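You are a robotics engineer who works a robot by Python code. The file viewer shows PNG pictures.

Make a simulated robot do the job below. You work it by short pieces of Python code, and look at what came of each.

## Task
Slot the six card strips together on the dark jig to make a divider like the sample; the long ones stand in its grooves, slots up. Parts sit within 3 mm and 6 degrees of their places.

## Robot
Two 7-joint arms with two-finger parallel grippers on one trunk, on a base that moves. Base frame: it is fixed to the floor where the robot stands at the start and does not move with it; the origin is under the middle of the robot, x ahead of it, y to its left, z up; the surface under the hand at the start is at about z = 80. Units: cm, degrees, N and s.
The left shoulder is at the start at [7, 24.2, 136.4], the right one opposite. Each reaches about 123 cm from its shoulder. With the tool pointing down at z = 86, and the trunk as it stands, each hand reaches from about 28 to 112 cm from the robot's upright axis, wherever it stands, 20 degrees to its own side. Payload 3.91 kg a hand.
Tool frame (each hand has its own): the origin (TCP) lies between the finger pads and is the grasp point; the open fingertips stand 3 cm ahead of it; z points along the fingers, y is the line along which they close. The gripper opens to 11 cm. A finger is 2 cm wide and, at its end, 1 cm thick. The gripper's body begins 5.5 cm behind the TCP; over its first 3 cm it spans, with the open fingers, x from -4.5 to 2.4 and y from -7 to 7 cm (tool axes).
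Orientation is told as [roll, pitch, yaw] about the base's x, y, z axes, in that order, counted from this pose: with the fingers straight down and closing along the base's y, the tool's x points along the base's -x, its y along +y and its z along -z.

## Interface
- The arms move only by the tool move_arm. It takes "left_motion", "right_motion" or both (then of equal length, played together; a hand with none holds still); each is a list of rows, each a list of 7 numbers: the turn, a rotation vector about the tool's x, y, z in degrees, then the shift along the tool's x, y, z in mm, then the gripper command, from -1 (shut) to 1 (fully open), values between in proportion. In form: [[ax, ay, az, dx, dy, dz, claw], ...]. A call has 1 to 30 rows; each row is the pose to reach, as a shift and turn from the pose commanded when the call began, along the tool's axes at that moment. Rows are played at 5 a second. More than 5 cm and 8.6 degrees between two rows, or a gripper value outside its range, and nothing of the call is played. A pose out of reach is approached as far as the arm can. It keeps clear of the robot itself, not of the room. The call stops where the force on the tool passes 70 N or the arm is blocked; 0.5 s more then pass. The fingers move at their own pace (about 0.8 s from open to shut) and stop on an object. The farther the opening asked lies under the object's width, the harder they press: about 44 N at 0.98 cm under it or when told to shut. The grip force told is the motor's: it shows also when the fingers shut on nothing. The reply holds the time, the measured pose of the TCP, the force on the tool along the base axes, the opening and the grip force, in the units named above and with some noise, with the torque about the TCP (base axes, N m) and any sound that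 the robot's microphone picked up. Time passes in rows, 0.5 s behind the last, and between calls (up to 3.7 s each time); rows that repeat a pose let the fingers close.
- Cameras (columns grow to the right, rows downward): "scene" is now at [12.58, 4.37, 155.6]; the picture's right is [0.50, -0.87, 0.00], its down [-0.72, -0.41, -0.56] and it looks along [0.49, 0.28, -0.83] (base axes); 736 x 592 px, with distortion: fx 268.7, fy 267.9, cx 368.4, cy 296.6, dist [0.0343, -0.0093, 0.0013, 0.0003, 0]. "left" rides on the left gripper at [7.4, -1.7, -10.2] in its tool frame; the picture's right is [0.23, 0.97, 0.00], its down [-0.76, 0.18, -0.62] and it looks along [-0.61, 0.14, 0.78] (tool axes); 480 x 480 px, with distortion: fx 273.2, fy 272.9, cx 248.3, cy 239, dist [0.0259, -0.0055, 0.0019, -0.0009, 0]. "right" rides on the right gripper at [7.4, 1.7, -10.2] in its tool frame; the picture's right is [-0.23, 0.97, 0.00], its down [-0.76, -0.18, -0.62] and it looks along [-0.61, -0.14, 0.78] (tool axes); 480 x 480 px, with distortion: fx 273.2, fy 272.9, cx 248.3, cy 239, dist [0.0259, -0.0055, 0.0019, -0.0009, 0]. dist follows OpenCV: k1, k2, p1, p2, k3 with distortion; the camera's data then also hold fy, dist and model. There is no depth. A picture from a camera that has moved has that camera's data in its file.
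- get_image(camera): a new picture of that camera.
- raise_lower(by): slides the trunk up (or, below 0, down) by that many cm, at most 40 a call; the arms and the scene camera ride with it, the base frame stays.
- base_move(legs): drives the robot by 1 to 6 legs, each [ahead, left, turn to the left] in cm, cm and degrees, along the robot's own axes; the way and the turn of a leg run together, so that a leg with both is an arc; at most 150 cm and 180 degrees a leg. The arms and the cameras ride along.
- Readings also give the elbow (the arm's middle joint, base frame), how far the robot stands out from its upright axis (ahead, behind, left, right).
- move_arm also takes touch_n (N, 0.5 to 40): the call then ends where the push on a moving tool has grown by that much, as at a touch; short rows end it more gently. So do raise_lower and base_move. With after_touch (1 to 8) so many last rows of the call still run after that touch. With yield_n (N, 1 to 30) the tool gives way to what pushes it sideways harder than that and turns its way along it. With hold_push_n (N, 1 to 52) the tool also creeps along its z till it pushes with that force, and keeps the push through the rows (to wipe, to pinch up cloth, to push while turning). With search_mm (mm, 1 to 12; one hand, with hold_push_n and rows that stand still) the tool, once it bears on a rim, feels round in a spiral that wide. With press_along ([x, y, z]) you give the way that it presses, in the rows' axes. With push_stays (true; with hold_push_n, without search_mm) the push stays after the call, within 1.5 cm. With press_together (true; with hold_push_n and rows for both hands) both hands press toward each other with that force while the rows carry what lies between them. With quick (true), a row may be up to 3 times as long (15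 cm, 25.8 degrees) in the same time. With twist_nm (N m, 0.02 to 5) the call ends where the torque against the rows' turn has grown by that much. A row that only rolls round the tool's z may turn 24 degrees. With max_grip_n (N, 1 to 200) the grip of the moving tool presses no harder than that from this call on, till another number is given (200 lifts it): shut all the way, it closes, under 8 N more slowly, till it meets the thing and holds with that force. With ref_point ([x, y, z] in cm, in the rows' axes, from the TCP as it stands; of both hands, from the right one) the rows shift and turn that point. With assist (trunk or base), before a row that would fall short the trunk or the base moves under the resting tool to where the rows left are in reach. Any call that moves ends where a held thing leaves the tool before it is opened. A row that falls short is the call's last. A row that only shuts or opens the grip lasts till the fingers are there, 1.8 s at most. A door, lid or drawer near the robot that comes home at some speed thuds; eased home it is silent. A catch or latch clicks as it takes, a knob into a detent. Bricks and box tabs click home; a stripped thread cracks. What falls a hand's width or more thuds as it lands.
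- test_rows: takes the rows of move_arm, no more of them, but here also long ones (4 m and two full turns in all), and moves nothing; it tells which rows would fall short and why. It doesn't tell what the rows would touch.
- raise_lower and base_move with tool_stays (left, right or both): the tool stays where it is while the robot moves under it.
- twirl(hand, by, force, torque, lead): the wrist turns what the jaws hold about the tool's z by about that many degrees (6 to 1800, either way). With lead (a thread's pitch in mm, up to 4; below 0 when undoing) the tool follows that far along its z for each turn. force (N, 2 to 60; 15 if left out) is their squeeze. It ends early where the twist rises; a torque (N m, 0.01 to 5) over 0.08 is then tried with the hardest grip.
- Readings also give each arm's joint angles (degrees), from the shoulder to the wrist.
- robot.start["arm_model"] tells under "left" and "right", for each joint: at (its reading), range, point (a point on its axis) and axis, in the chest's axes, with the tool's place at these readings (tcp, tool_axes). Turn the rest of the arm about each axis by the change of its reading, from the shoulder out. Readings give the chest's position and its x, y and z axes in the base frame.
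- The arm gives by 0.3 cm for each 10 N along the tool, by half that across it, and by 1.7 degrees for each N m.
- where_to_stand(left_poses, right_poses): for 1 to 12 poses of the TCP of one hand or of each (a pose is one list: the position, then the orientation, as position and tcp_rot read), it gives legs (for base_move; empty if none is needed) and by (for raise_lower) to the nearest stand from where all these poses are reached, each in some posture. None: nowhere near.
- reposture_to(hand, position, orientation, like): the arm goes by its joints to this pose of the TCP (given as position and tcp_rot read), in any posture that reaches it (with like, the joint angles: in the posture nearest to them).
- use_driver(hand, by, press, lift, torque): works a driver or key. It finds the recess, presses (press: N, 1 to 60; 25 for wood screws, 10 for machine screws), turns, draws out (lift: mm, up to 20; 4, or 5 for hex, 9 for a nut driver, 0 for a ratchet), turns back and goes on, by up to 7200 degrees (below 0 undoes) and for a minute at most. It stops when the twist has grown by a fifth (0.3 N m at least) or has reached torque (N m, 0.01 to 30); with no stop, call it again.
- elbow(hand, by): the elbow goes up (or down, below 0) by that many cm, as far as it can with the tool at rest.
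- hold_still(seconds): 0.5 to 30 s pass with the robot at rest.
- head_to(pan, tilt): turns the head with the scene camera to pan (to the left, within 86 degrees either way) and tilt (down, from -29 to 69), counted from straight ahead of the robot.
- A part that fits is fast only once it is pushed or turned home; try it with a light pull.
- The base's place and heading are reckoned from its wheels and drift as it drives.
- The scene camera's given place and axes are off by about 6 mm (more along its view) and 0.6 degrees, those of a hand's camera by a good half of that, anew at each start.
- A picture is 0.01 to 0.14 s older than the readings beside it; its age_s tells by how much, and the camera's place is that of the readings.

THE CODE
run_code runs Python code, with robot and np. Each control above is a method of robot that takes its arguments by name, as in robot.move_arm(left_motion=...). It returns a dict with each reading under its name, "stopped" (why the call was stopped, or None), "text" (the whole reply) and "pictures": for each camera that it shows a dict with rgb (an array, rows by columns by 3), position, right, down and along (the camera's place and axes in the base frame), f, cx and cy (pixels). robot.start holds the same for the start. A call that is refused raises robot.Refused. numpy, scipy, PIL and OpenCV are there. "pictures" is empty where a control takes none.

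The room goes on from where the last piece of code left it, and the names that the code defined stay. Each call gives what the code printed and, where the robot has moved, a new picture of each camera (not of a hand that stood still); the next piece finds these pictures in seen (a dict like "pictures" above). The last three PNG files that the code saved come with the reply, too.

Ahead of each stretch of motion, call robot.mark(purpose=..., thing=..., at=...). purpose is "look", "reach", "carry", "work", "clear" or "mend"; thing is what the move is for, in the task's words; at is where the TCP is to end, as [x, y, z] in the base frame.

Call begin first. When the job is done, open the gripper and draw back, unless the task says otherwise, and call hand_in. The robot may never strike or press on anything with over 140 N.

Request:
begin()

```text
The code runs in /workdir/runs/start0.
t: 0.0
left_position: [58.36, 67.5, 105.68]
left_tcp_rot: [0.1, 0.1, 0.2]
left_contact_force: [0.1, -0.4, -1.0]
left_ft_torque: [-0.02, 0.0, 0.01]
left_gripper_width: 10.99
left_grip_force: 0.0
left_joint angles: [-14.8, 82.0, 9.0, 108.2, 80.5, -86.7, 17.0]
left_elbow: [8.68, 78.05, 128.7]
right_position: [54.14, 1.79, 105.59]
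right_tcp_rot: [-0.1, 0.0, 0.0]
right_contact_force: [-0.1, -0.3, 0.2]
right_ft_torque: [0.02, 0.0, 0.01]
right_gripper_width: 11.01
right_grip_force: 0.0
right_joint angles: [51.8, 25.9, -64.7, 125.7, -116.1, 113.3, -93.5]
right_elbow: [47.28, -44.75, 106.49]
trunk travel left (down, up): [-80.9, 13.1]
robot x, y, heading: [0.24, 0.04, -0.1]
stands out: [63.2, 27.0, 86.5, 53.3]
chest position: [0.9, 0.61, 136.25]
chest axes: [[1.0, 0.0, -0.007], [0.0, 1.0, -0.004], [0.007, 0.004, 1.0]]
head pan, tilt: [30.0, 55.5]
at 0 s; pictures: scene, right, left
```

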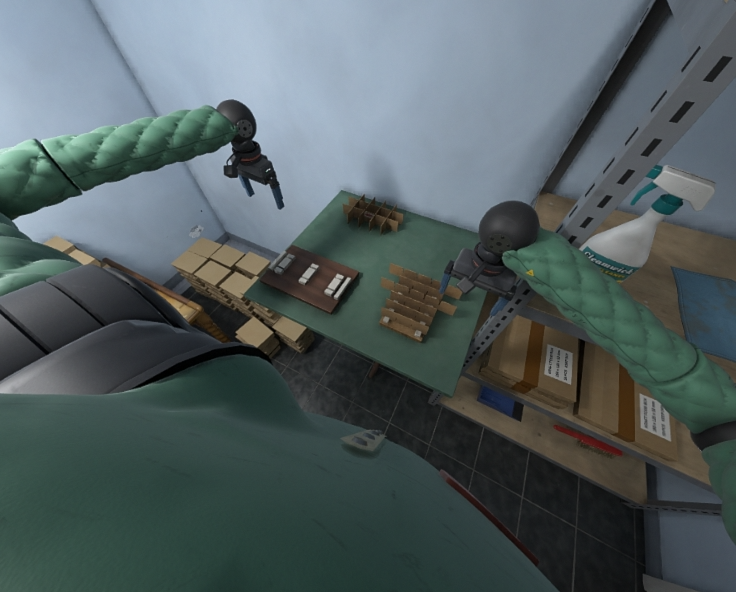

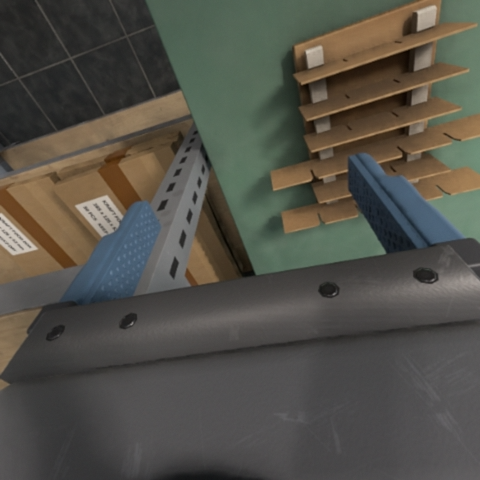

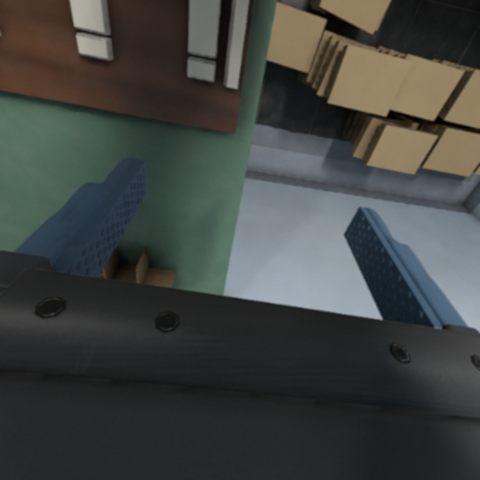

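```python
import cv2, json
from PIL import Image
print(robot.start.keys())
P=robot.start['pictures']
for k,v in P.items():
    print(k,{a:(b if a!='rgb' else b.shape) for a,b in v.items()})
print(robot.start['arm_model'])
def crop(p,box,s,name):
    im=Image.fromarray(p['rgb'] if isinstance(p,dict) else p).crop(box)
    im=im.resize((im.width*s,im.height*s),Image.BICUBIC); im.save(name)
crop(P['scene'],(240,170,500,400),5,'a.png')
crop(P['right'],(240,0,480,240),4,'b.png')
crop(P['left'],(0,0,300,300),3,'c.png')
```

```text
dict_keys(['stopped', 'text', 't', 'left_position', 'left_tcp_rot', 'left_contact_force', 'left_ft_torque', 'left_gripper_width', 'left_grip_force', 'left_joint angles', 'left_elbow', 'right_position', 'right_tcp_rot', 'right_contact_force', 'right_ft_torque', 'right_gripper_width', 'right_grip_force', 'right_joint angles', 'right_elbow', 'trunk travel left (down, up)', 'robot x, y, heading', 'stands out', 'chest position', 'chest axes', 'head pan, tilt', 'pictures', 'arm_model'])
scene {'position': array([ 12.58,   4.37, 155.6 ]), 'right': array([ 0.4997, -0.8662,  0.    ]), 'down': array([-0.7176, -0.4139, -0.5602]), 'along': array([ 0.4852,  0.2799, -0.8284]), 'f': 268.7, 'cx': 368.4, 'cy': 296.6, 'fy': 267.9, 'dist': array([ 0.0343, -0.0093,  0.0013,  0.0003,  0.    ]), 'model': 'radial', 'age_s': 0.03, 'rgb': (592, 736, 3)}
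right {'position': array([ 46.77,   3.36, 115.71]), 'right': array([ 0.2285,  0.9736, -0.0011]), 'down': array([ 0.7623, -0.1783,  0.6221]), 'along': array([ 0.6054, -0.1429, -0.7829]), 'f': 273.2, 'cx': 248.3, 'cy': 239.0, 'fy': 272.9, 'dist': array([ 0.0259, -0.0055,  0.0019, -0.0009,  0.    ]), 'model': 'radial', 'age_s': 0.035, 'rgb': (480, 480, 3)}
left {'position': array([ 51.07,  65.68, 115.75]), 'right': array([-0.2296,  0.9733,  0.0029]), 'down': array([0.7625, 0.1781, 0.622 ]), 'along': array([ 0.6048,  0.1449, -0.7831]), 'f': 273.2, 'cx': 248.3, 'cy': 239.0, 'fy': 272.9, 'dist': array([ 0.0259, -0.0055,  0.0019, -0.0009,  0.    ]), 'model': 'radial', 'age_s': 0.028, 'rgb': (480, 480, 3)}
{'left': {'at': [-14.77, 82.0, 9.04, 108.24, 80.47, -86.67, 16.96], 'range': [[-66.0, 170.0], [-23.0, 147.0], [-147.0, 147.0], [2.0, 144.0], [-164.0, 164.0], [-115.0, 115.0], [-172.0, 172.0]], 'point': [[6.05, 15.04, 0.18], [6.05, 23.7, 0.21], [5.49, 39.78, -1.91], [7.87, 77.37, -7.21], [24.18, 76.27, -8.56], [56.64, 66.47, -10.21], [56.71, 66.51, -15.71]], 'axis': [[0.0, -1.0, -0.004], [0.9687, 0.001, -0.2481], [0.0346, -0.9908, 0.1308], [-0.0904, -0.1335, -0.9869], [-0.9561, 0.2889, 0.0485], [-0.2898, -0.957, -0.0118], [-0.0126, -0.0085, 0.9999]], 'slides': [False, False, False, False, False, False, False], 'tcp': [56.88, 66.63, -29.2], 'tool_axes': [[-0.9999, -0.0019, -0.0127], [-0.002, 1.0, 0.0085], [0.0126, 0.0085, -0.9999]]}, 'right': {'at': [51.77, 25.92, -64.73, 125.74, -116.13, 113.31, -93.51], 'range': [[-66.0, 170.0], [-23.0, 147.0], [-147.0, 147.0], [2.0, 144.0], [-164.0, 164.0], [-115.0, 115.0], [-172.0, 172.0]], 'point': [[6.05, -16.13, 0.05], [6.05, -24.8, 0.02], [17.57, -31.85, -8.96], [46.6, -45.3, -29.55], [50.8, -30.25, -24.57], [52.52, 0.77, -10.89], [52.6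, 0.81, -16.39]], 'axis': [[0.0, -1.0, -0.004], [-0.6133, 0.0031, -0.7898], [0.7104, -0.4349, -0.5534], [0.4072, -0.3873, 0.8271], [0.0509, 0.9139, 0.4028], [-0.9981, 0.0611, -0.0125], [0.0129, 0.007, -0.9999]], 'slides': [False, False, False, False, False, False, False], 'tcp': [52.77, 0.91, -29.89], 'tool_axes': [[-0.9999, 0.0, -0.0129], [-0.0001, 1.0, 0.007], [0.0129, 0.007, -0.9999]]}}
at 0 s; pictures: a.png, b.png, c.png
```

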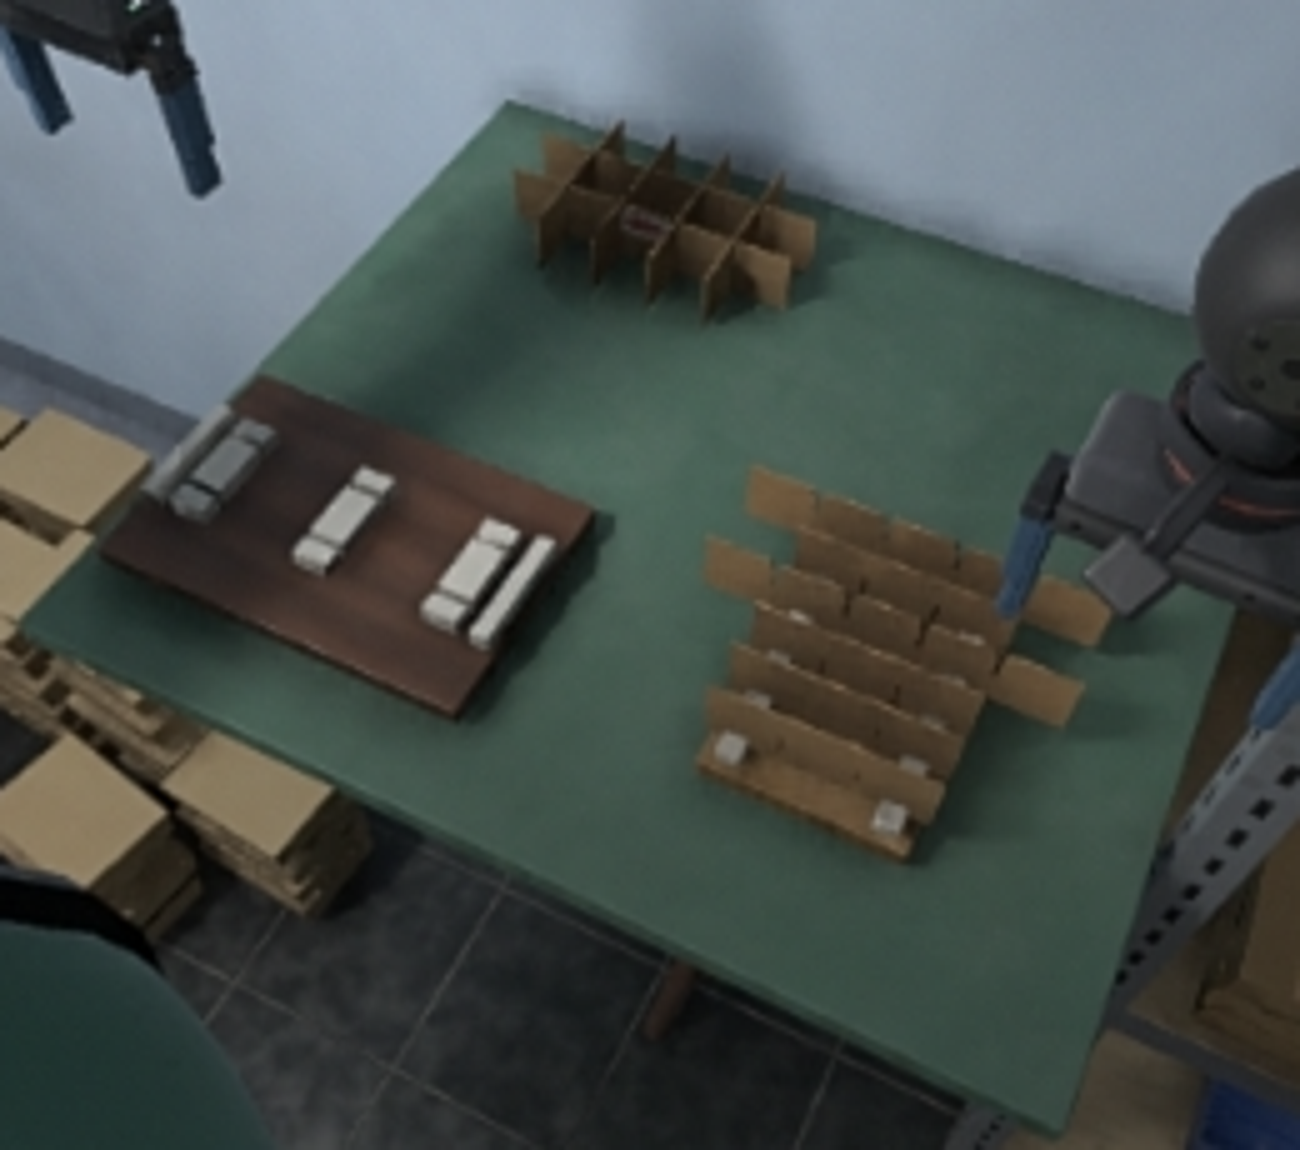

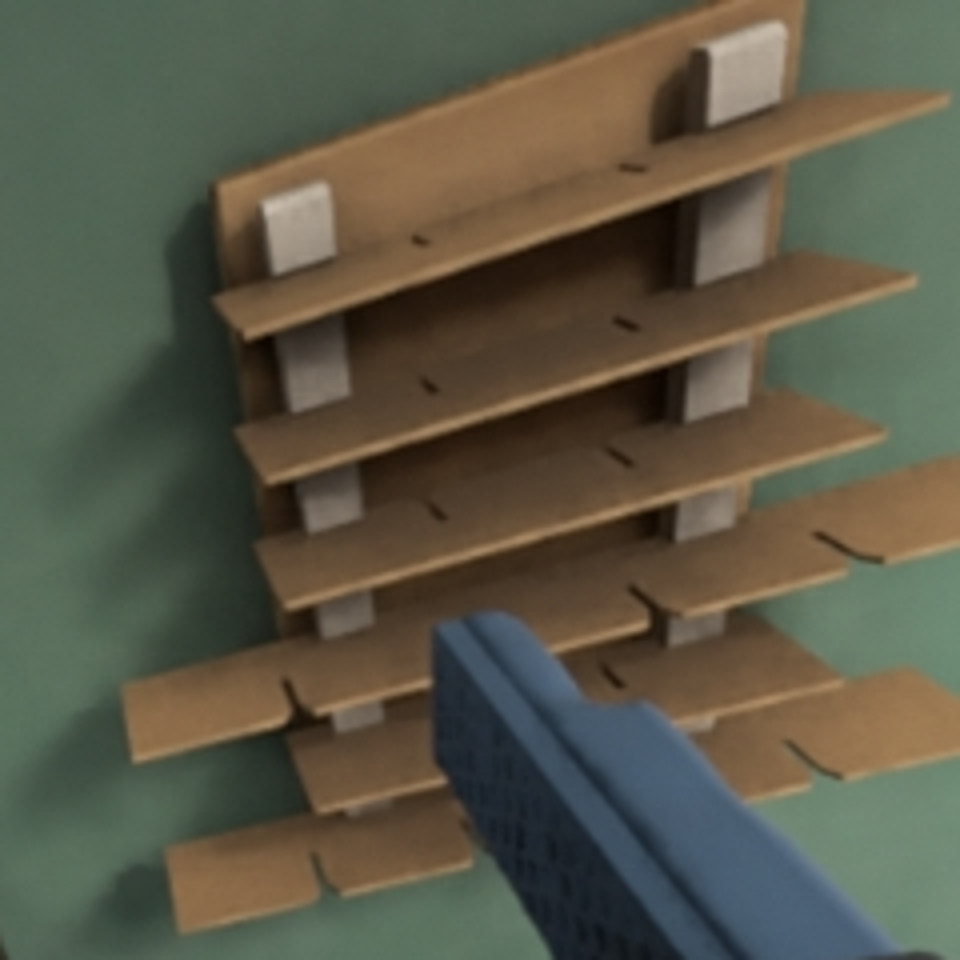

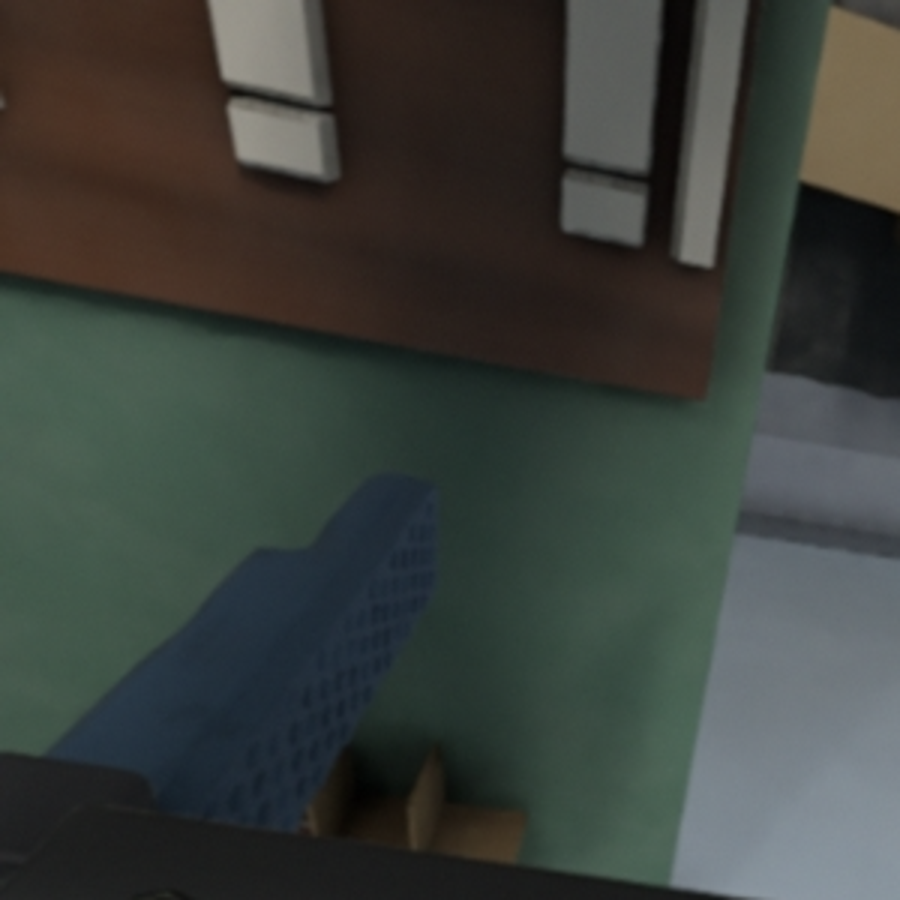

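```python
from scipy.spatial.transform import Rotation as Rot
from scipy.optimize import least_squares
np.set_printoptions(precision=3,suppress=True,linewidth=160)
def K(p): return np.array([[p['f'],0,p['cx']],[0,p['fy'],p['cy']],[0,0,1.]])
def Rc(p): return np.array([p['right'],p['down'],p['along']],float)
def ray(p,uv):
    uv=np.array(uv,float).reshape(-1,1,2)
    n=cv2.undistortPoints(uv,K(p),np.array(p['dist'],float)).reshape(-1,2)
    d=np.c_[n,np.ones(len(n))]@Rc(p)
    return d/np.linalg.norm(d,axis=1)[:,None]
def onz(p,uv,z):
    d=ray(p,uv); o=np.array(p['position'],float)
    return o+d*((z-o[2])/d[:,2])[:,None]
def proj(p,X):
    X=np.array(X,float).reshape(-1,3)
    c=(X-np.array(p['position']))@Rc(p).T
    x=c[:,0]/c[:,2]; y=c[:,1]/c[:,2]
    k1,k2,p1,p2,k3=p['dist']; r2=x*x+y*y
    f=1+k1*r2+k2*r2**2+k3*r2**3
    xd=x*f+2*p1*x*y+p2*(r2+2*x*x); yd=y*f+p1*(r2+2*y*y)+2*p2*x*y
    return np.c_[xd*p['f']+p['cx'],yd*p['fy']+p['cy']]
def tri(obs):
    A=np.zeros((3,3));b=np.zeros(3)
    for p,uv in obs:
        d=ray(p,uv)[0];M=np.eye(3)-np.outer(d,d);A+=M;b+=M@np.array(p['position'])
    X=np.linalg.solve(A,b)
    return X,[ (proj(p,X)[0]-uv).round(1) for p,uv in obs]
def avg(cam,n=8):
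    L=[]
    for i in range(n):
        r=robot.get_image(camera=cam)
        L.append(r['pictures'][cam])
    p=dict(L[-1]); p['rgbf']=np.mean([q['rgb'].astype(float) for q in L],0); p['rgb']=p['rgbf'].round().astype(np.uint8)
    for k in ['position','right','down','along']: p[k]=np.mean([q[k] for q in L],0)
    p['r']={k:v for k,v in r.items() if k!='pictures'}
    return p
S0=avg('scene');R0=avg('right');L0=avg('left')
print(S0['r'])
print(S0['position'],R0['position'],L0['position'])
def gcrop(p,box,s,name,gam=0.7,grid=10,pts=None,lines=None):
    a=(p['rgbf'] if 'rgbf' in p else p['rgb']).astype(np.float32)
    x0,y0,x1,y1=box
    a=a[y0:y1,x0:x1]
    a=cv2.resize(a,None,fx=s,fy=s,interpolation=cv2.INTER_CUBIC)
    a=(np.clip(a/255,0,1)**gam*255).astype(np.uint8).copy()
    T=lambda u,v:(int(round((u-x0+.5)*s-.5)),int(round((v-y0+.5)*s-.5)))
    if grid:
        for u in range((x0//grid+1)*grid,x1,grid):
            x=T(u,0)[0]; cv2.line(a,(x,0),(x,8),(255,255,0),1); cv2.putText(a,str(u),(x-12,20),0,0.38,(255,255,0),1)
        for v in range((y0//grid+1)*grid,y1,grid):
            y=T(0,v)[1]; cv2.line(a,(0,y),(8,y),(255,255,0),1); cv2.putText(a,str(v),(10,y+4),0,0.38,(255,255,0),1)
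    if pts is not None:
        for u,v in pts: cv2.circle(a,T(u,v),2,(255,0,0),-1)
    if lines is not None:
        for l in lines:
            for i in range(len(l)-1): cv2.line(a,T(*l[i]),T(*l[i+1]),(0,255,255),1,cv2.LINE_AA)
    Image.fromarray(a).save(name)
gcrop(S0,(255,240,365,320),12,'a.png')
gcrop(S0,(370,255,470,350),12,'b.png')
gcrop(S0,(335,188,410,240),14,'c.png')
```

```text
{'stopped': None, 'text': 'taken', 'taken': ''}
[ 12.58   4.37 155.6 ] [ 46.77   3.36 115.71] [ 51.07  65.68 115.75]
at 0 s; pictures: a.png, b.png, c.png
```

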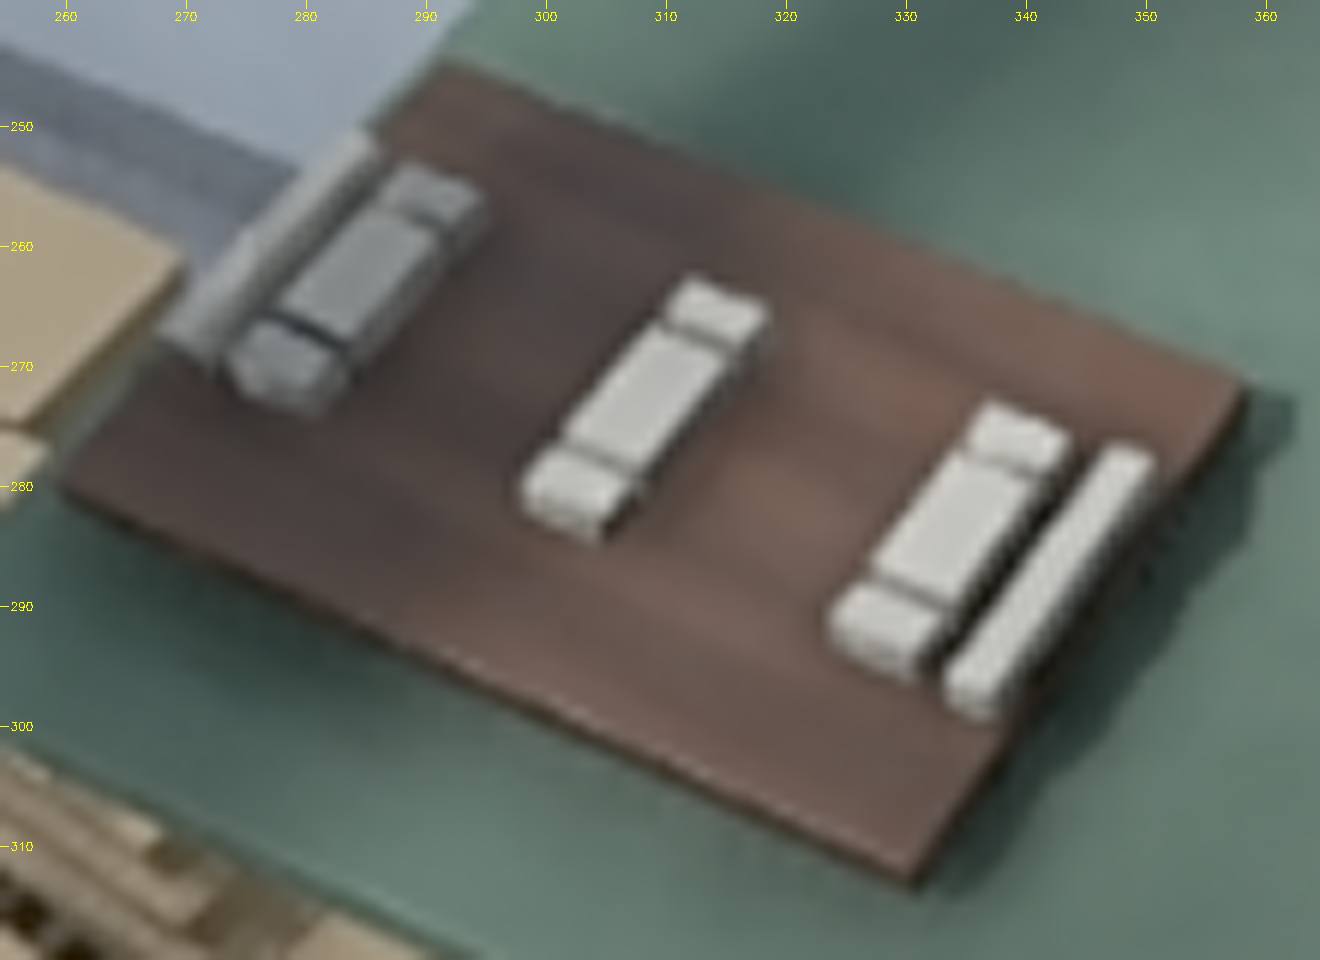

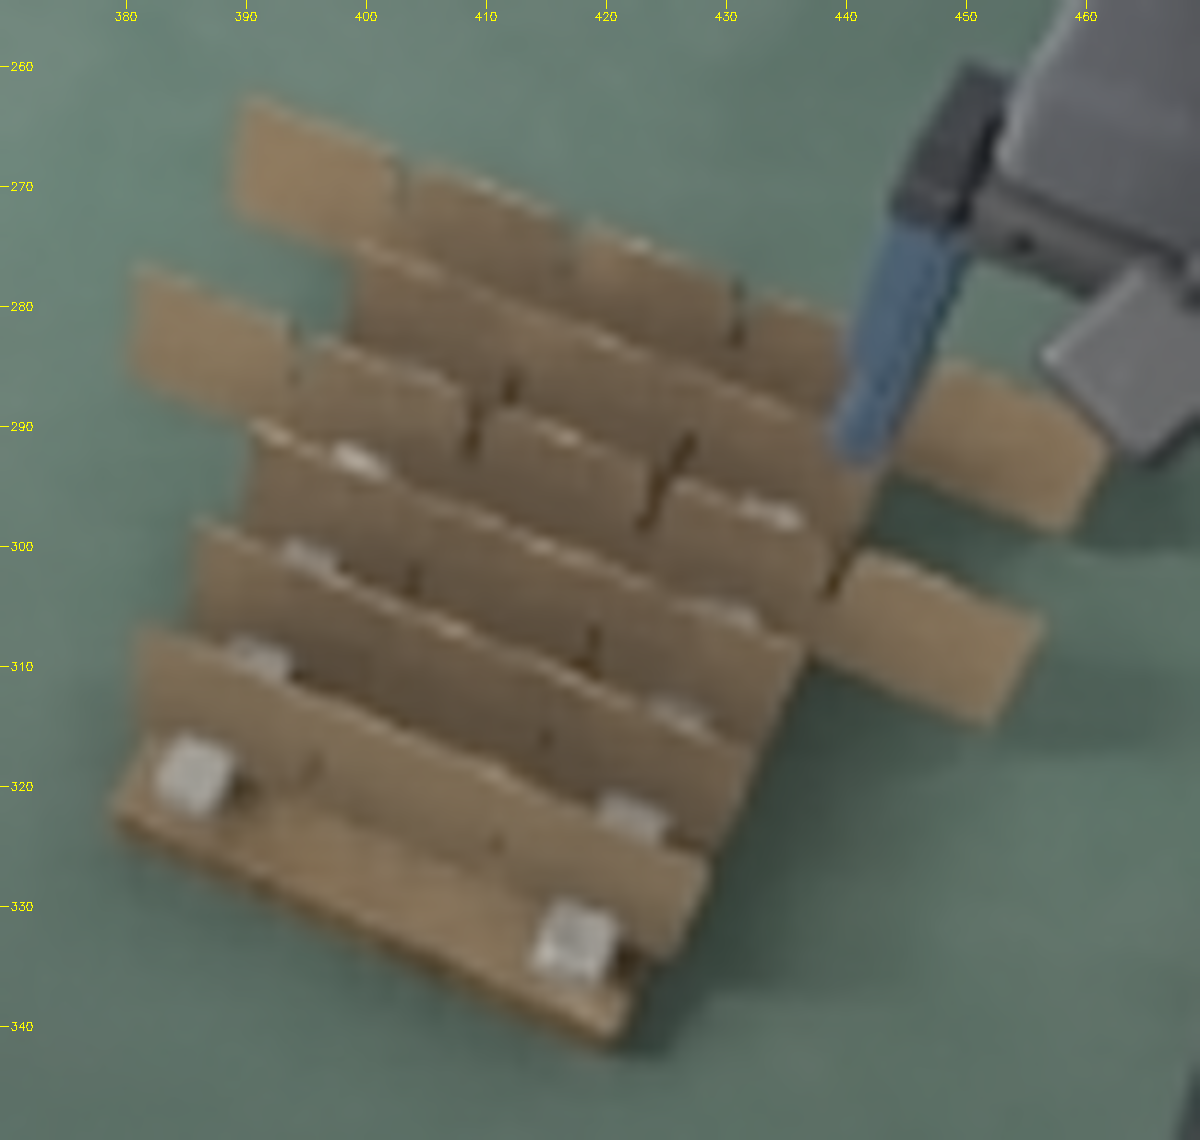

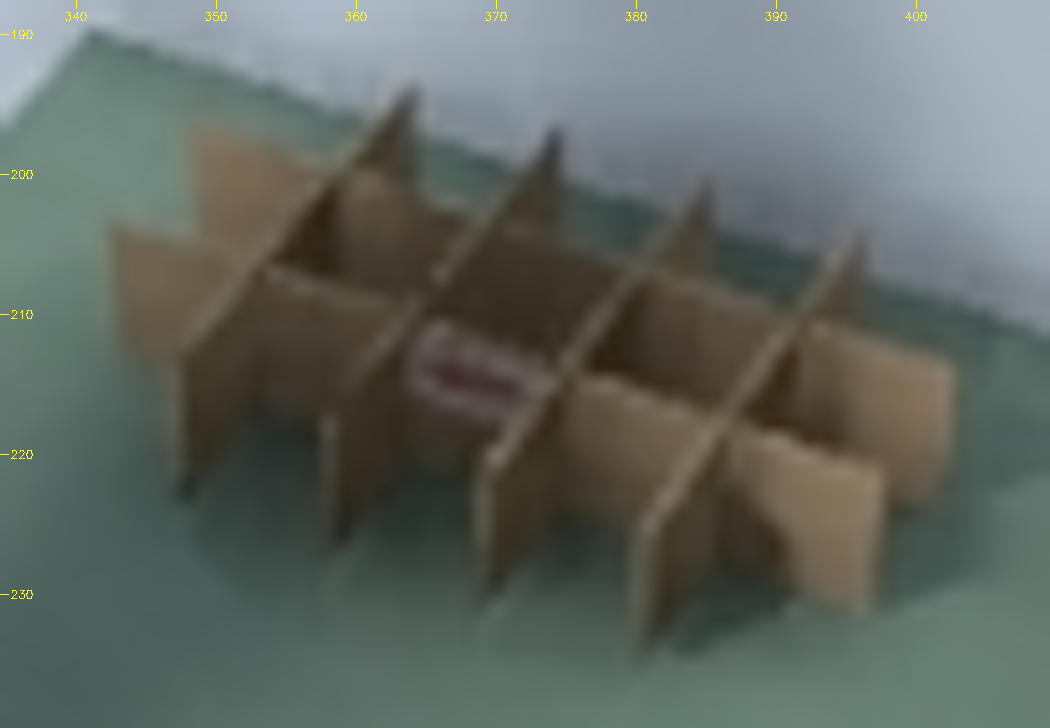

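```python
gcrop(R0,(260,0,480,240),6,'a.png')
gcrop(L0,(0,0,280,150),5,'b.png')
```

```text
at 0 s; pictures: a.png, b.png
```

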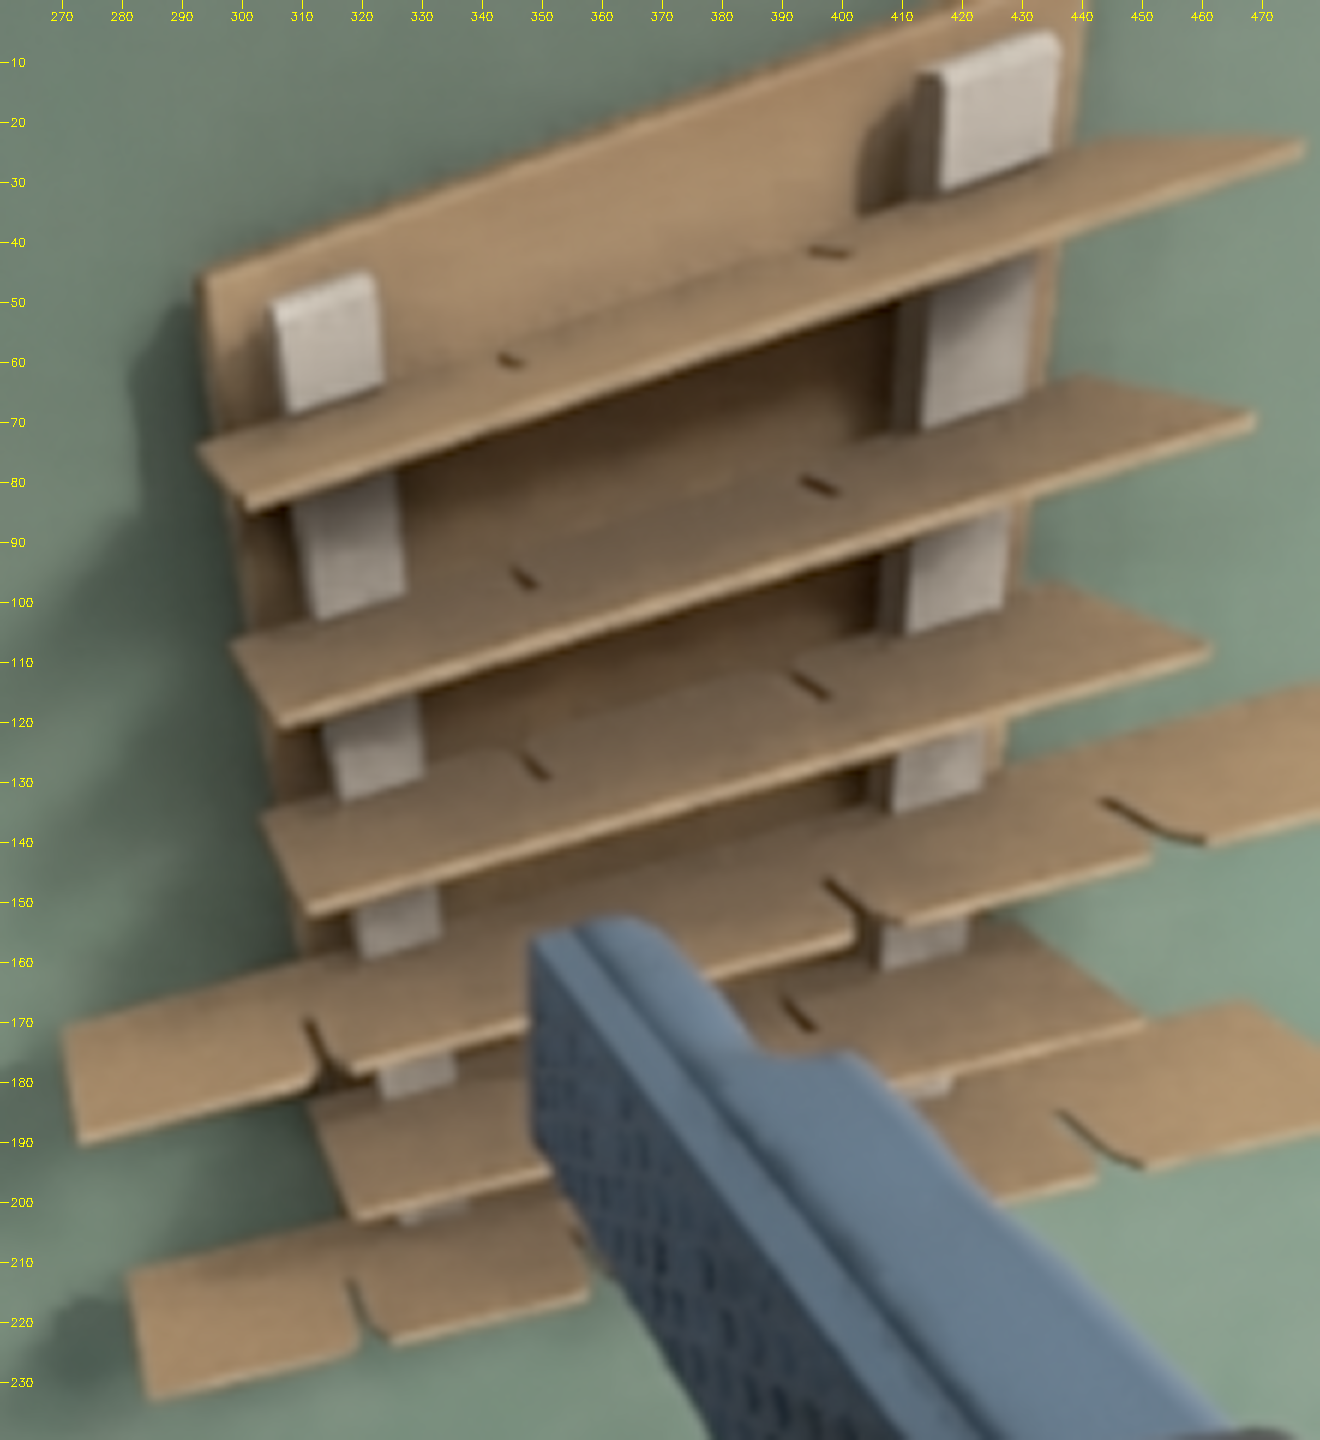

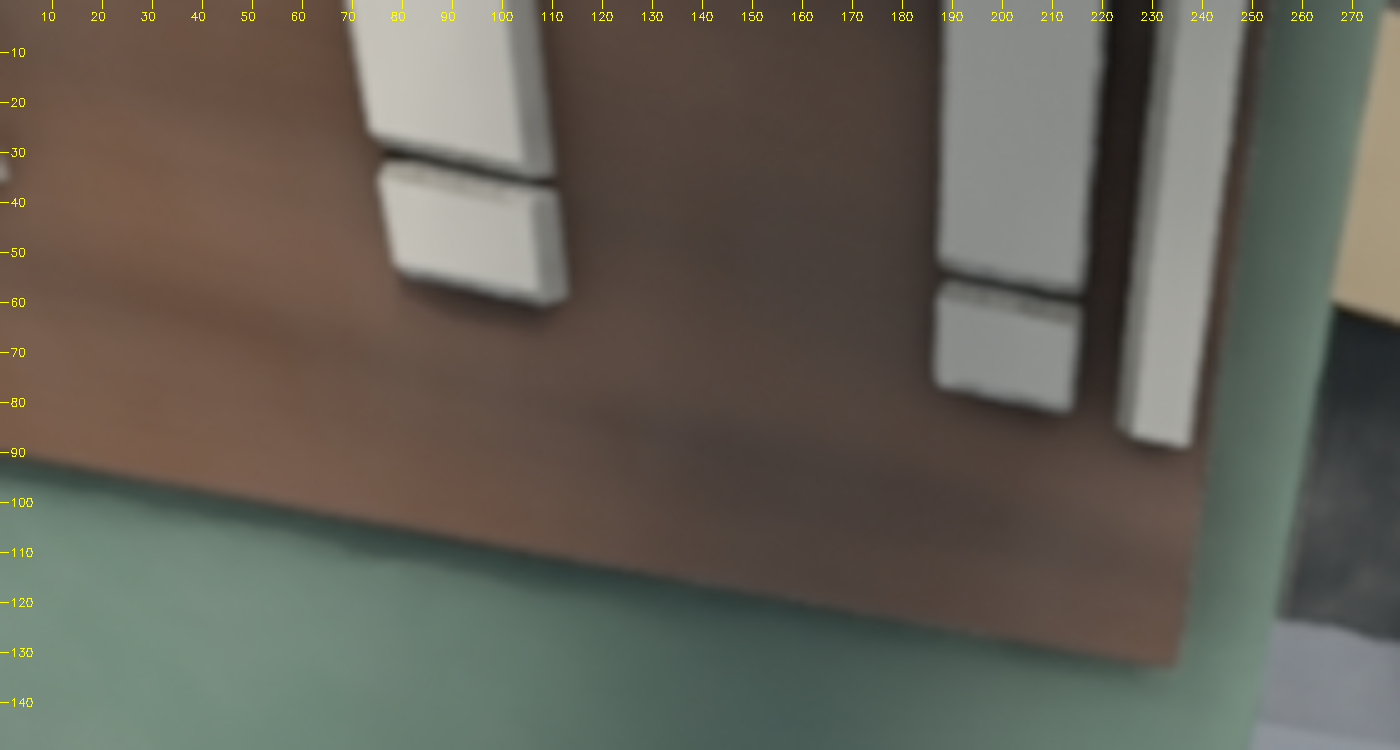

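```python
for n,a,b in [('1-',(301,83.5),(428.5,326.5)),('1+',(477,24.5),(381,307)),('2-',(306.5,119.7),(432.5,317.2)),('2+',(468.5,69.7),(386,298)),('3-',(311.3,151),(436.5,308.5)),('3+',(461.5,108),(390.5,290)),('4-',(273,189),(456.5,306.3)),('4-b',(270.3,171),(452,315)),('5+',(450,170),(399,274.7)),('6-',(284.5,232),(462,291.5)),('6-b',(281,211.5),(458,299)),('base',(294,46),(421,340.5))]:
    print(n,tri([(R0,a),(S0,b)]))
for n,a,b in [('jig far+',(234.5,133),(291.5,244)),('mid far+',(107.5,60.5),(312.2,262.5)),('mid far-',(79,54),(318.5,265)),('end far+',(214,82),(288.7,253)),('end far-',(186.5,76.5),(294.8,255.3)),('stop',(237.7,89),(283.8,250))]:
    print(n,tri([(L0,a),(S0,b)]))
print(onz(S0,[(291.5,244),(358.3,271.5),(330.5,312),(259.5,279.5)],81.2))
print(onz(S0,[(341,190),(245,296),(452,395),(487,290)],80))
print(onz(S0,[(380.8,276.3),(456.5,306.3),(390,262.3),(462,291.5)],86))
print(onz(S0,[(279.8,266.8),(288.8,257.5),(304.5,277.8),(312.7,267.6),(330.2,289),(337.8,277.9)],82.7))
print(onz(S0,[(342.5,203.5),(397.7,221),(348,196),(403,213.5),(364,194),(347,212.5),(396,204),(380.5,225.5)],85))
```

```text
1- (array([52.311,  7.265, 87.006]), [array([ 2.7, -0. ]), array([0.7, 0.6])])
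1+ (array([51.793, 22.463, 85.795]), [array([3.2, 1.9]), array([0.3, 1. ])])
2- (array([55.505,  7.422, 87.334]), [array([2.7, 0.2]), array([0.7, 0.6])])
2+ (array([55.249, 22.586, 85.993]), [array([3.6, 2.7]), array([0.3, 1.3])])
3- (array([58.65 ,  7.545, 87.632]), [array([2.3, 0.4]), array([0.6, 0.6])])
3+ (array([58.737, 22.849, 85.845]), [array([3. , 2.8]), array([0.1, 1.3])])
4- (array([60.663,  2.859, 90.078]), [array([ 1.3, -0.3]), array([0.5, 0.2])])
4-b (array([61.476,  2.828, 83.912]), [array([ 1.2, -0.3]), array([0.5, 0.2])])
5+ (array([66.045, 23.506, 85.282]), [array([1.9, 3.1]), array([-0.2,  1.3])])
6- (array([68.341,  3.178, 87.755]), [array([ 1.2, -0.1]), array([0.4, 0.2])])
6-b (array([65.587,  3.254, 87.092]), [array([ 1.5, -0.2]), array([0.6, 0.3])])
base (array([49.815,  7.593, 81.911]), [array([ 2.5, -0.2]), array([0.7, 0.5])])
jig far+ (array([61.738, 66.495, 82.208]), [array([-0.9,  1.2]), array([-0.4,  0.3])])
mid far+ (array([57.302, 53.111, 83.739]), [array([-0.4,  0.7]), array([-0.2,  0.2])])
mid far- (array([57.431, 50.51 , 83.742]), [array([-0.5,  1.1]), array([-0.2,  0.2])])
end far+ (array([56.795, 63.393, 83.507]), [array([-1. ,  1.4]), array([-0.4,  0.3])])
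end far- (array([56.92 , 60.638, 83.672]), [array([-0.8,  1.3]), array([-0.3,  0.2])])
stop (array([56.922, 65.849, 83.601]), [array([-1.6,  2.2]), array([-0.6,  0.4])])
[[62.601 67.32  81.2  ]
 [63.751 38.049 81.2  ]
 [44.878 37.069 81.2  ]
 [43.496 65.903 81.2  ]]
[[102.212  70.694  80.   ]
 [ 36.251  66.188  80.   ]
 [ 40.276  -5.73   80.   ]
 [ 79.596  -3.954  80.   ]]
[[62.404 28.395 86.   ]
 [63.649  2.906 86.   ]
 [69.349 28.587 86.   ]
 [69.8    3.294 86.   ]]
[[50.698 62.454 82.7  ]
 [55.738 62.552 82.7  ]
 [51.093 51.908 82.7  ]
 [56.196 52.221 82.7  ]
 [51.57  41.581 82.7  ]
 [56.765 41.998 82.7  ]]
[[88.921 60.757 85.   ]
 [90.658 36.191 85.   ]
 [94.276 61.465 85.   ]
 [95.714 36.356 85.   ]
 [98.847 56.302 85.   ]
 [85.056 56.097 85.   ]
 [99.66  41.475 85.   ]
 [85.038 40.782 85.   ]]
at 0 s; pictures: none, as the robot has not moved
```

```python
gcrop(S0,(400,0,736,520),3,'a.png',grid=20)
gcrop(R0,(0,0,300,400),3,'b.png',grid=20)
print('post scene rays on floor',onz(S0,[(434,402),(470,352),(600,180),(700,50)],0))
print('post right rays on floor',onz(R0,[(197,130),(165,270)],0))
```

```text
post scene rays on floor [[  61.078   -9.198    0.   ]
 [  99.279  -17.124    0.   ]
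 [ 332.713  -67.801    0.   ]
 [ 839.085 -180.78     0.   ]]
post right rays on floor [[ 75.856 -25.145   0.   ]
 [147.836 -71.162  -0.   ]]
at 0 s; pictures: a.png, b.png
```

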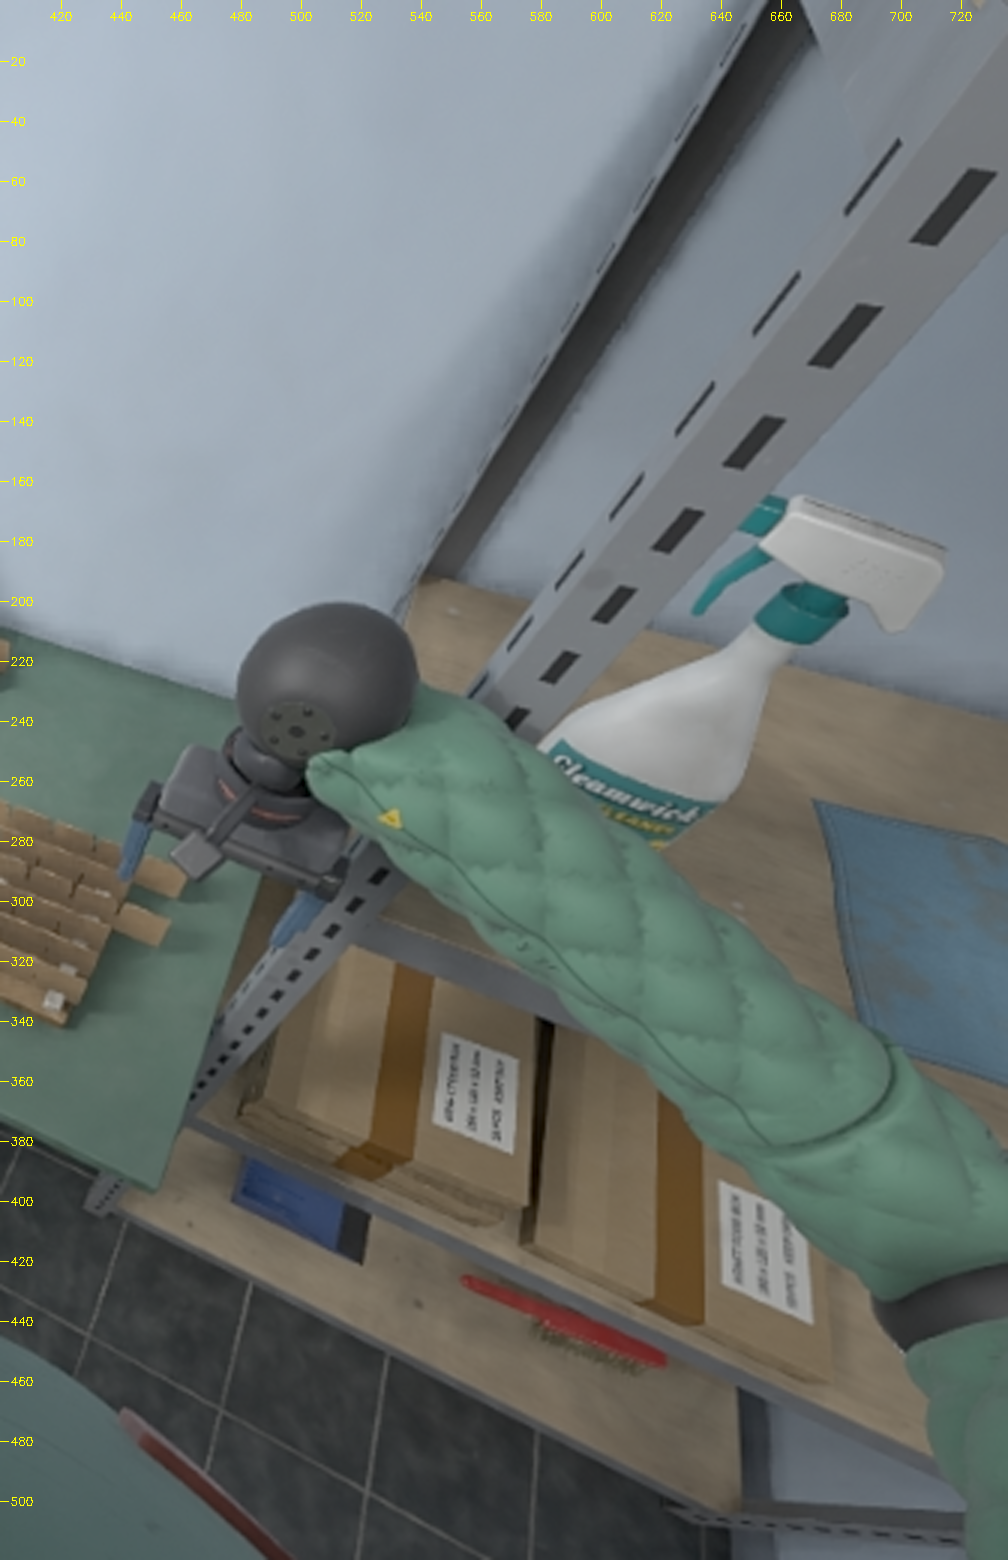

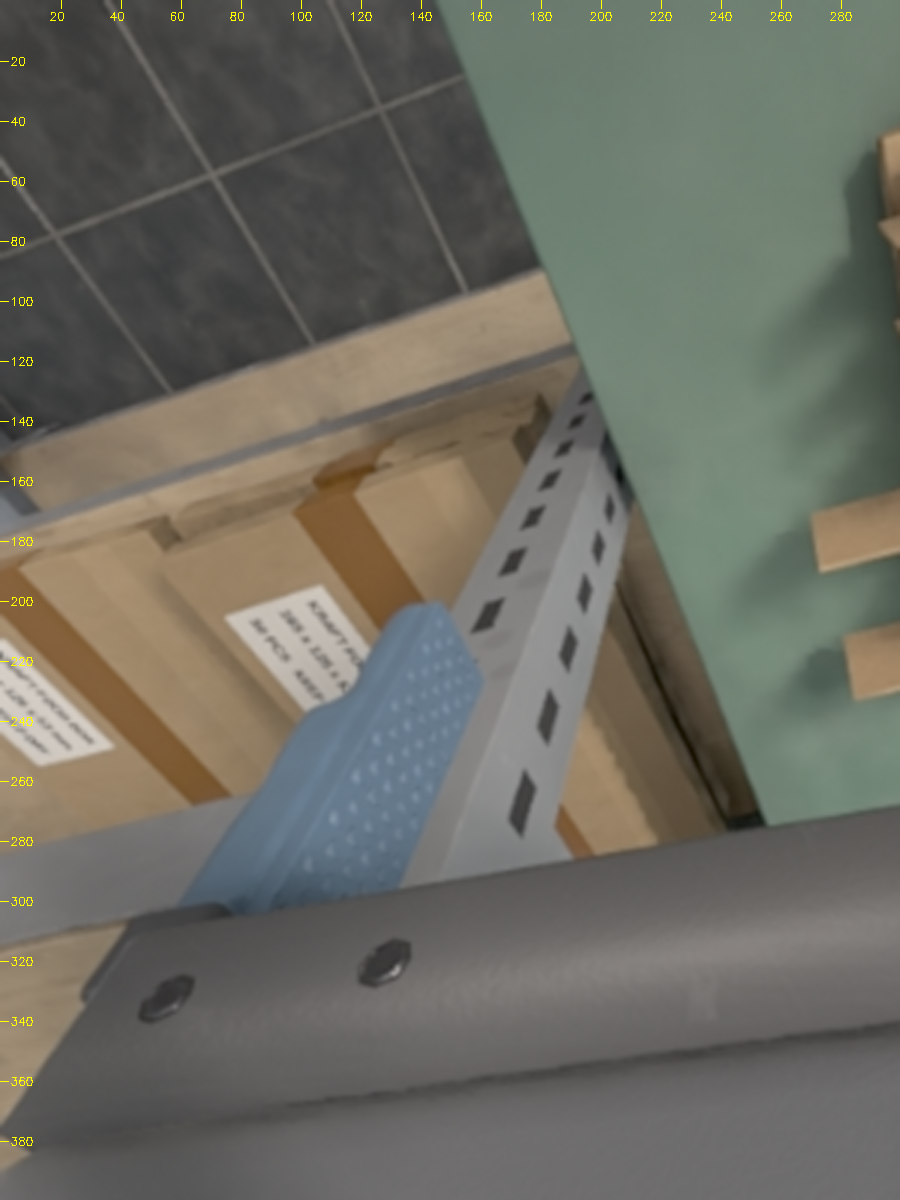

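```python
R0T=np.diag([-1.,1,-1])
def Rtool(rpy): return Rot.from_euler('xyz',rpy,degrees=True).as_matrix()@R0T
ST={k:v for k,v in robot.start.items() if k not in('pictures','arm_model')}
CL={'left':1.0,'right':1.0}
def pose(h): return np.array(ST[h+'_position'],float),Rtool(ST[h+'_tcp_rot'])
def claw(w): return float(np.clip(w/5.5-1,-1,1))
def mkrows(h,Ps,Rs,cs):
    p0,Q=pose(h)
    return [list(map(float,np.r_[Rot.from_matrix(Q.T@R).as_rotvec(degrees=True),Q.T@(np.array(p)-p0)*10,c])) for p,R,c in zip(Ps,Rs,cs)]
def prof(n,a=0.3):
    t=np.linspace(0,1,2001); v=np.minimum(1,np.minimum(t,1-t)/a); v=np.sin(v*np.pi/2); s=np.cumsum(v); s/=s[-1]
    return np.interp(np.arange(1,n+1)/n,t,s)
def rounded(W,rad):
    W=[np.array(w,float) for w in W]; out=[W[0]]
    for i in range(1,len(W)-1):
        a,b,c=W[i-1],W[i],W[i+1]; r=rad[i-1] if hasattr(rad,'__len__') else rad
        r1,r2=r if hasattr(r,'__len__') else (r,r)
        la,lc=np.linalg.norm(a-b),np.linalg.norm(c-b)
        A=b+(a-b)/la*min(r1,la*(1 if i==1 else .5)); C=b+(c-b)/lc*min(r2,lc*(1 if i==len(W)-2 else .5))
        for t in np.linspace(0,1,30): out.append((1-t)**2*A+2*t*(1-t)*b+t*t*C)
    out.append(W[-1]); out=np.array(out)
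    s=np.r_[0,np.cumsum(np.linalg.norm(np.diff(out,axis=0),axis=1))]
    return out,s
def plan(h,way,rpy,w=None,rad=4,vmax=3.8,wmax=7.5,rspan=(0,0),cspan=(0,1),nmin=3,n=None):
    # rspan: cm of path at start / end with no turning ; cspan: part of the path in which the fingers move
    p0,Q=pose(h); pts,s=rounded([p0]+list(way),rad); L=s[-1]
    rv=Rot.from_matrix(Rtool(rpy)@Q.T).as_rotvec() if rpy is not None else np.zeros(3)
    c1=CL[h] if w is None else claw(w)
    for n_ in ([n] if n else range(nmin,31)):
        u=prof(n_); Ps=np.array([np.interp(u*L,s,pts[:,k]) for k in range(3)]).T
        f=np.clip((u*L-rspan[0])/max(L-rspan[0]-rspan[1],1e-9),0,1)
        st=np.linalg.norm(np.diff(np.vstack([p0,Ps]),axis=0),axis=1).max(); an=np.diff(np.r_[0,f]).max()*np.degrees(np.linalg.norm(rv))
        if st<=vmax and an<=wmax: break
    Rs=[Rot.from_rotvec(rv*x).as_matrix()@Q for x in f]
    cs=CL[h]+(c1-CL[h])*np.clip((u-cspan[0])/(cspan[1]-cspan[0]),0,1)
    return mkrows(h,Ps,Rs,cs)
LOG=[]
def run(left=None,right=None,**kw):
    a={}
    if left is not None: a['left_motion']=left
    if right is not None: a['right_motion']=right
    r=robot.move_arm(**a,**kw)
    ST.update({k:v for k,v in r.items() if k!='pictures'}); LOG.append(dict(ST))
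    if left is not None: CL['left']=left[-1][6]
    if right is not None: CL['right']=right[-1][6]
    print('\n'.join(l for l in r['text'].split('\n') if (right is not None or not l.startswith('right')) and not l.startswith(('trunk','robot x','stands','chest axes','head'))))
    return r
rl=plan('left',[(58.5,52,100)],(0,0,-50),w=8)
rr=plan('right',[(42,-8,105.6)],(0,0,0),n=len(rl))
print(len(rl)); print(np.array(rl)); print(robot.test_rows(left_motion=rl,right_motion=rr)['text'])
```

```text
9
[[   0.002   -0.006    2.026   -0.039   -6.259    2.281    0.978]
 [   0.007   -0.02     7.419   -0.142  -22.923    8.354    0.919]
 [   0.014   -0.039   14.417   -0.275  -44.543   16.234    0.843]
 [   0.021   -0.059   21.55    -0.411  -66.582   24.266    0.766]
 [   0.028   -0.078   28.682   -0.547  -88.62    32.298    0.688]
 [   0.035   -0.098   35.815   -0.684 -110.659   40.33     0.611]
 [   0.042   -0.117   42.81    -0.817 -132.271   48.207    0.535]
 [   0.048   -0.132   48.192   -0.92  -148.898   54.266    0.476]
 [   0.05    -0.137   50.2     -0.958 -155.103   56.528    0.455]]
every row is in reach
at 0 s; pictures: scene
```

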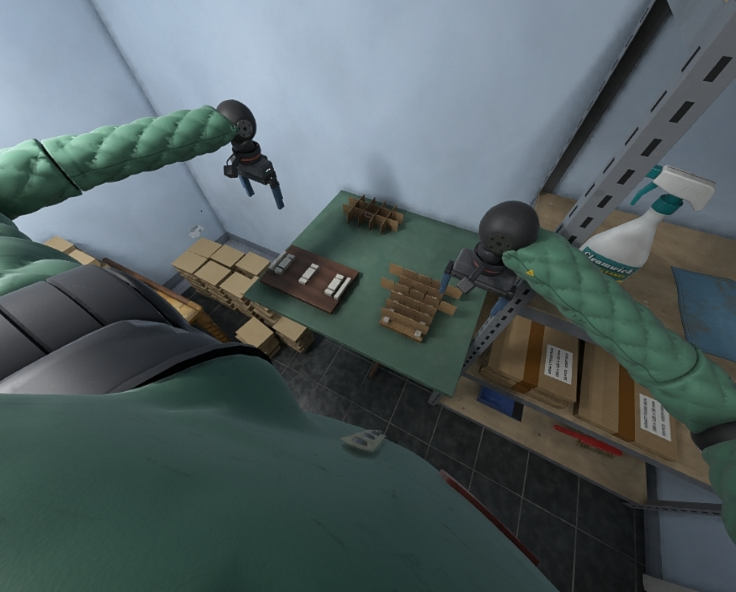

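```python
robot.mark(purpose='reach',thing='long card strip',at=[62.5,15.4,86.5])
r=run(rl,rr)
def snap(n=8):
    p=avg('left',n); p['tcp']=np.array(ST['left_position']); p['rpy']=np.array(ST['left_tcp_rot']); return p
L1=snap(); print(L1['position'],r['pictures']['left']['position'])
gcrop(L1,(0,0,480,300),3,'a.png',grid=20)
```

```text
t: 3.1
left_position: [58.18, 52.02, 100.14]
left_tcp_rot: [-0.1, -0.3, -49.7]
left_contact_force: [-1.1, 0.5, -0.6]
left_ft_torque: [0.0, 0.02, -0.01]
left_gripper_width: 8.12
left_grip_force: 0.1
left_joint angles: [8.7, 72.1, -17.0, 118.5, 70.7, -91.2, -17.6]
left_elbow: [13.18, 75.32, 119.52]
right_position: [42.04, -8.2, 105.79]
right_tcp_rot: [-0.1, 0.0, 0.0]
right_contact_force: [0.3, -0.3, 0.9]
right_ft_torque: [-0.02, 0.0, 0.0]
right_gripper_width: 11.01
right_grip_force: 0.0
right_joint angles: [61.4, 41.8, -79.9, 144.0, -110.5, 101.2, -81.8]
right_elbow: [45.02, -57.49, 116.52]
left joints allow a turn about the tool's z of: [150.0, -200.0]
right joints allow a turn about the tool's z of: [260.0, -90.0]
chest position: [0.94, 0.3, 136.47]
Traceback (most recent call last):
  File "code7", line 6, in <module>
    L1=snap(); print(L1['position'],r['pictures']['left']['position'])
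                                    ~~~~~~~~~~~~~^^^^^^^^
KeyError: 'left'
at 3 s; pictures: scene, right, left
```

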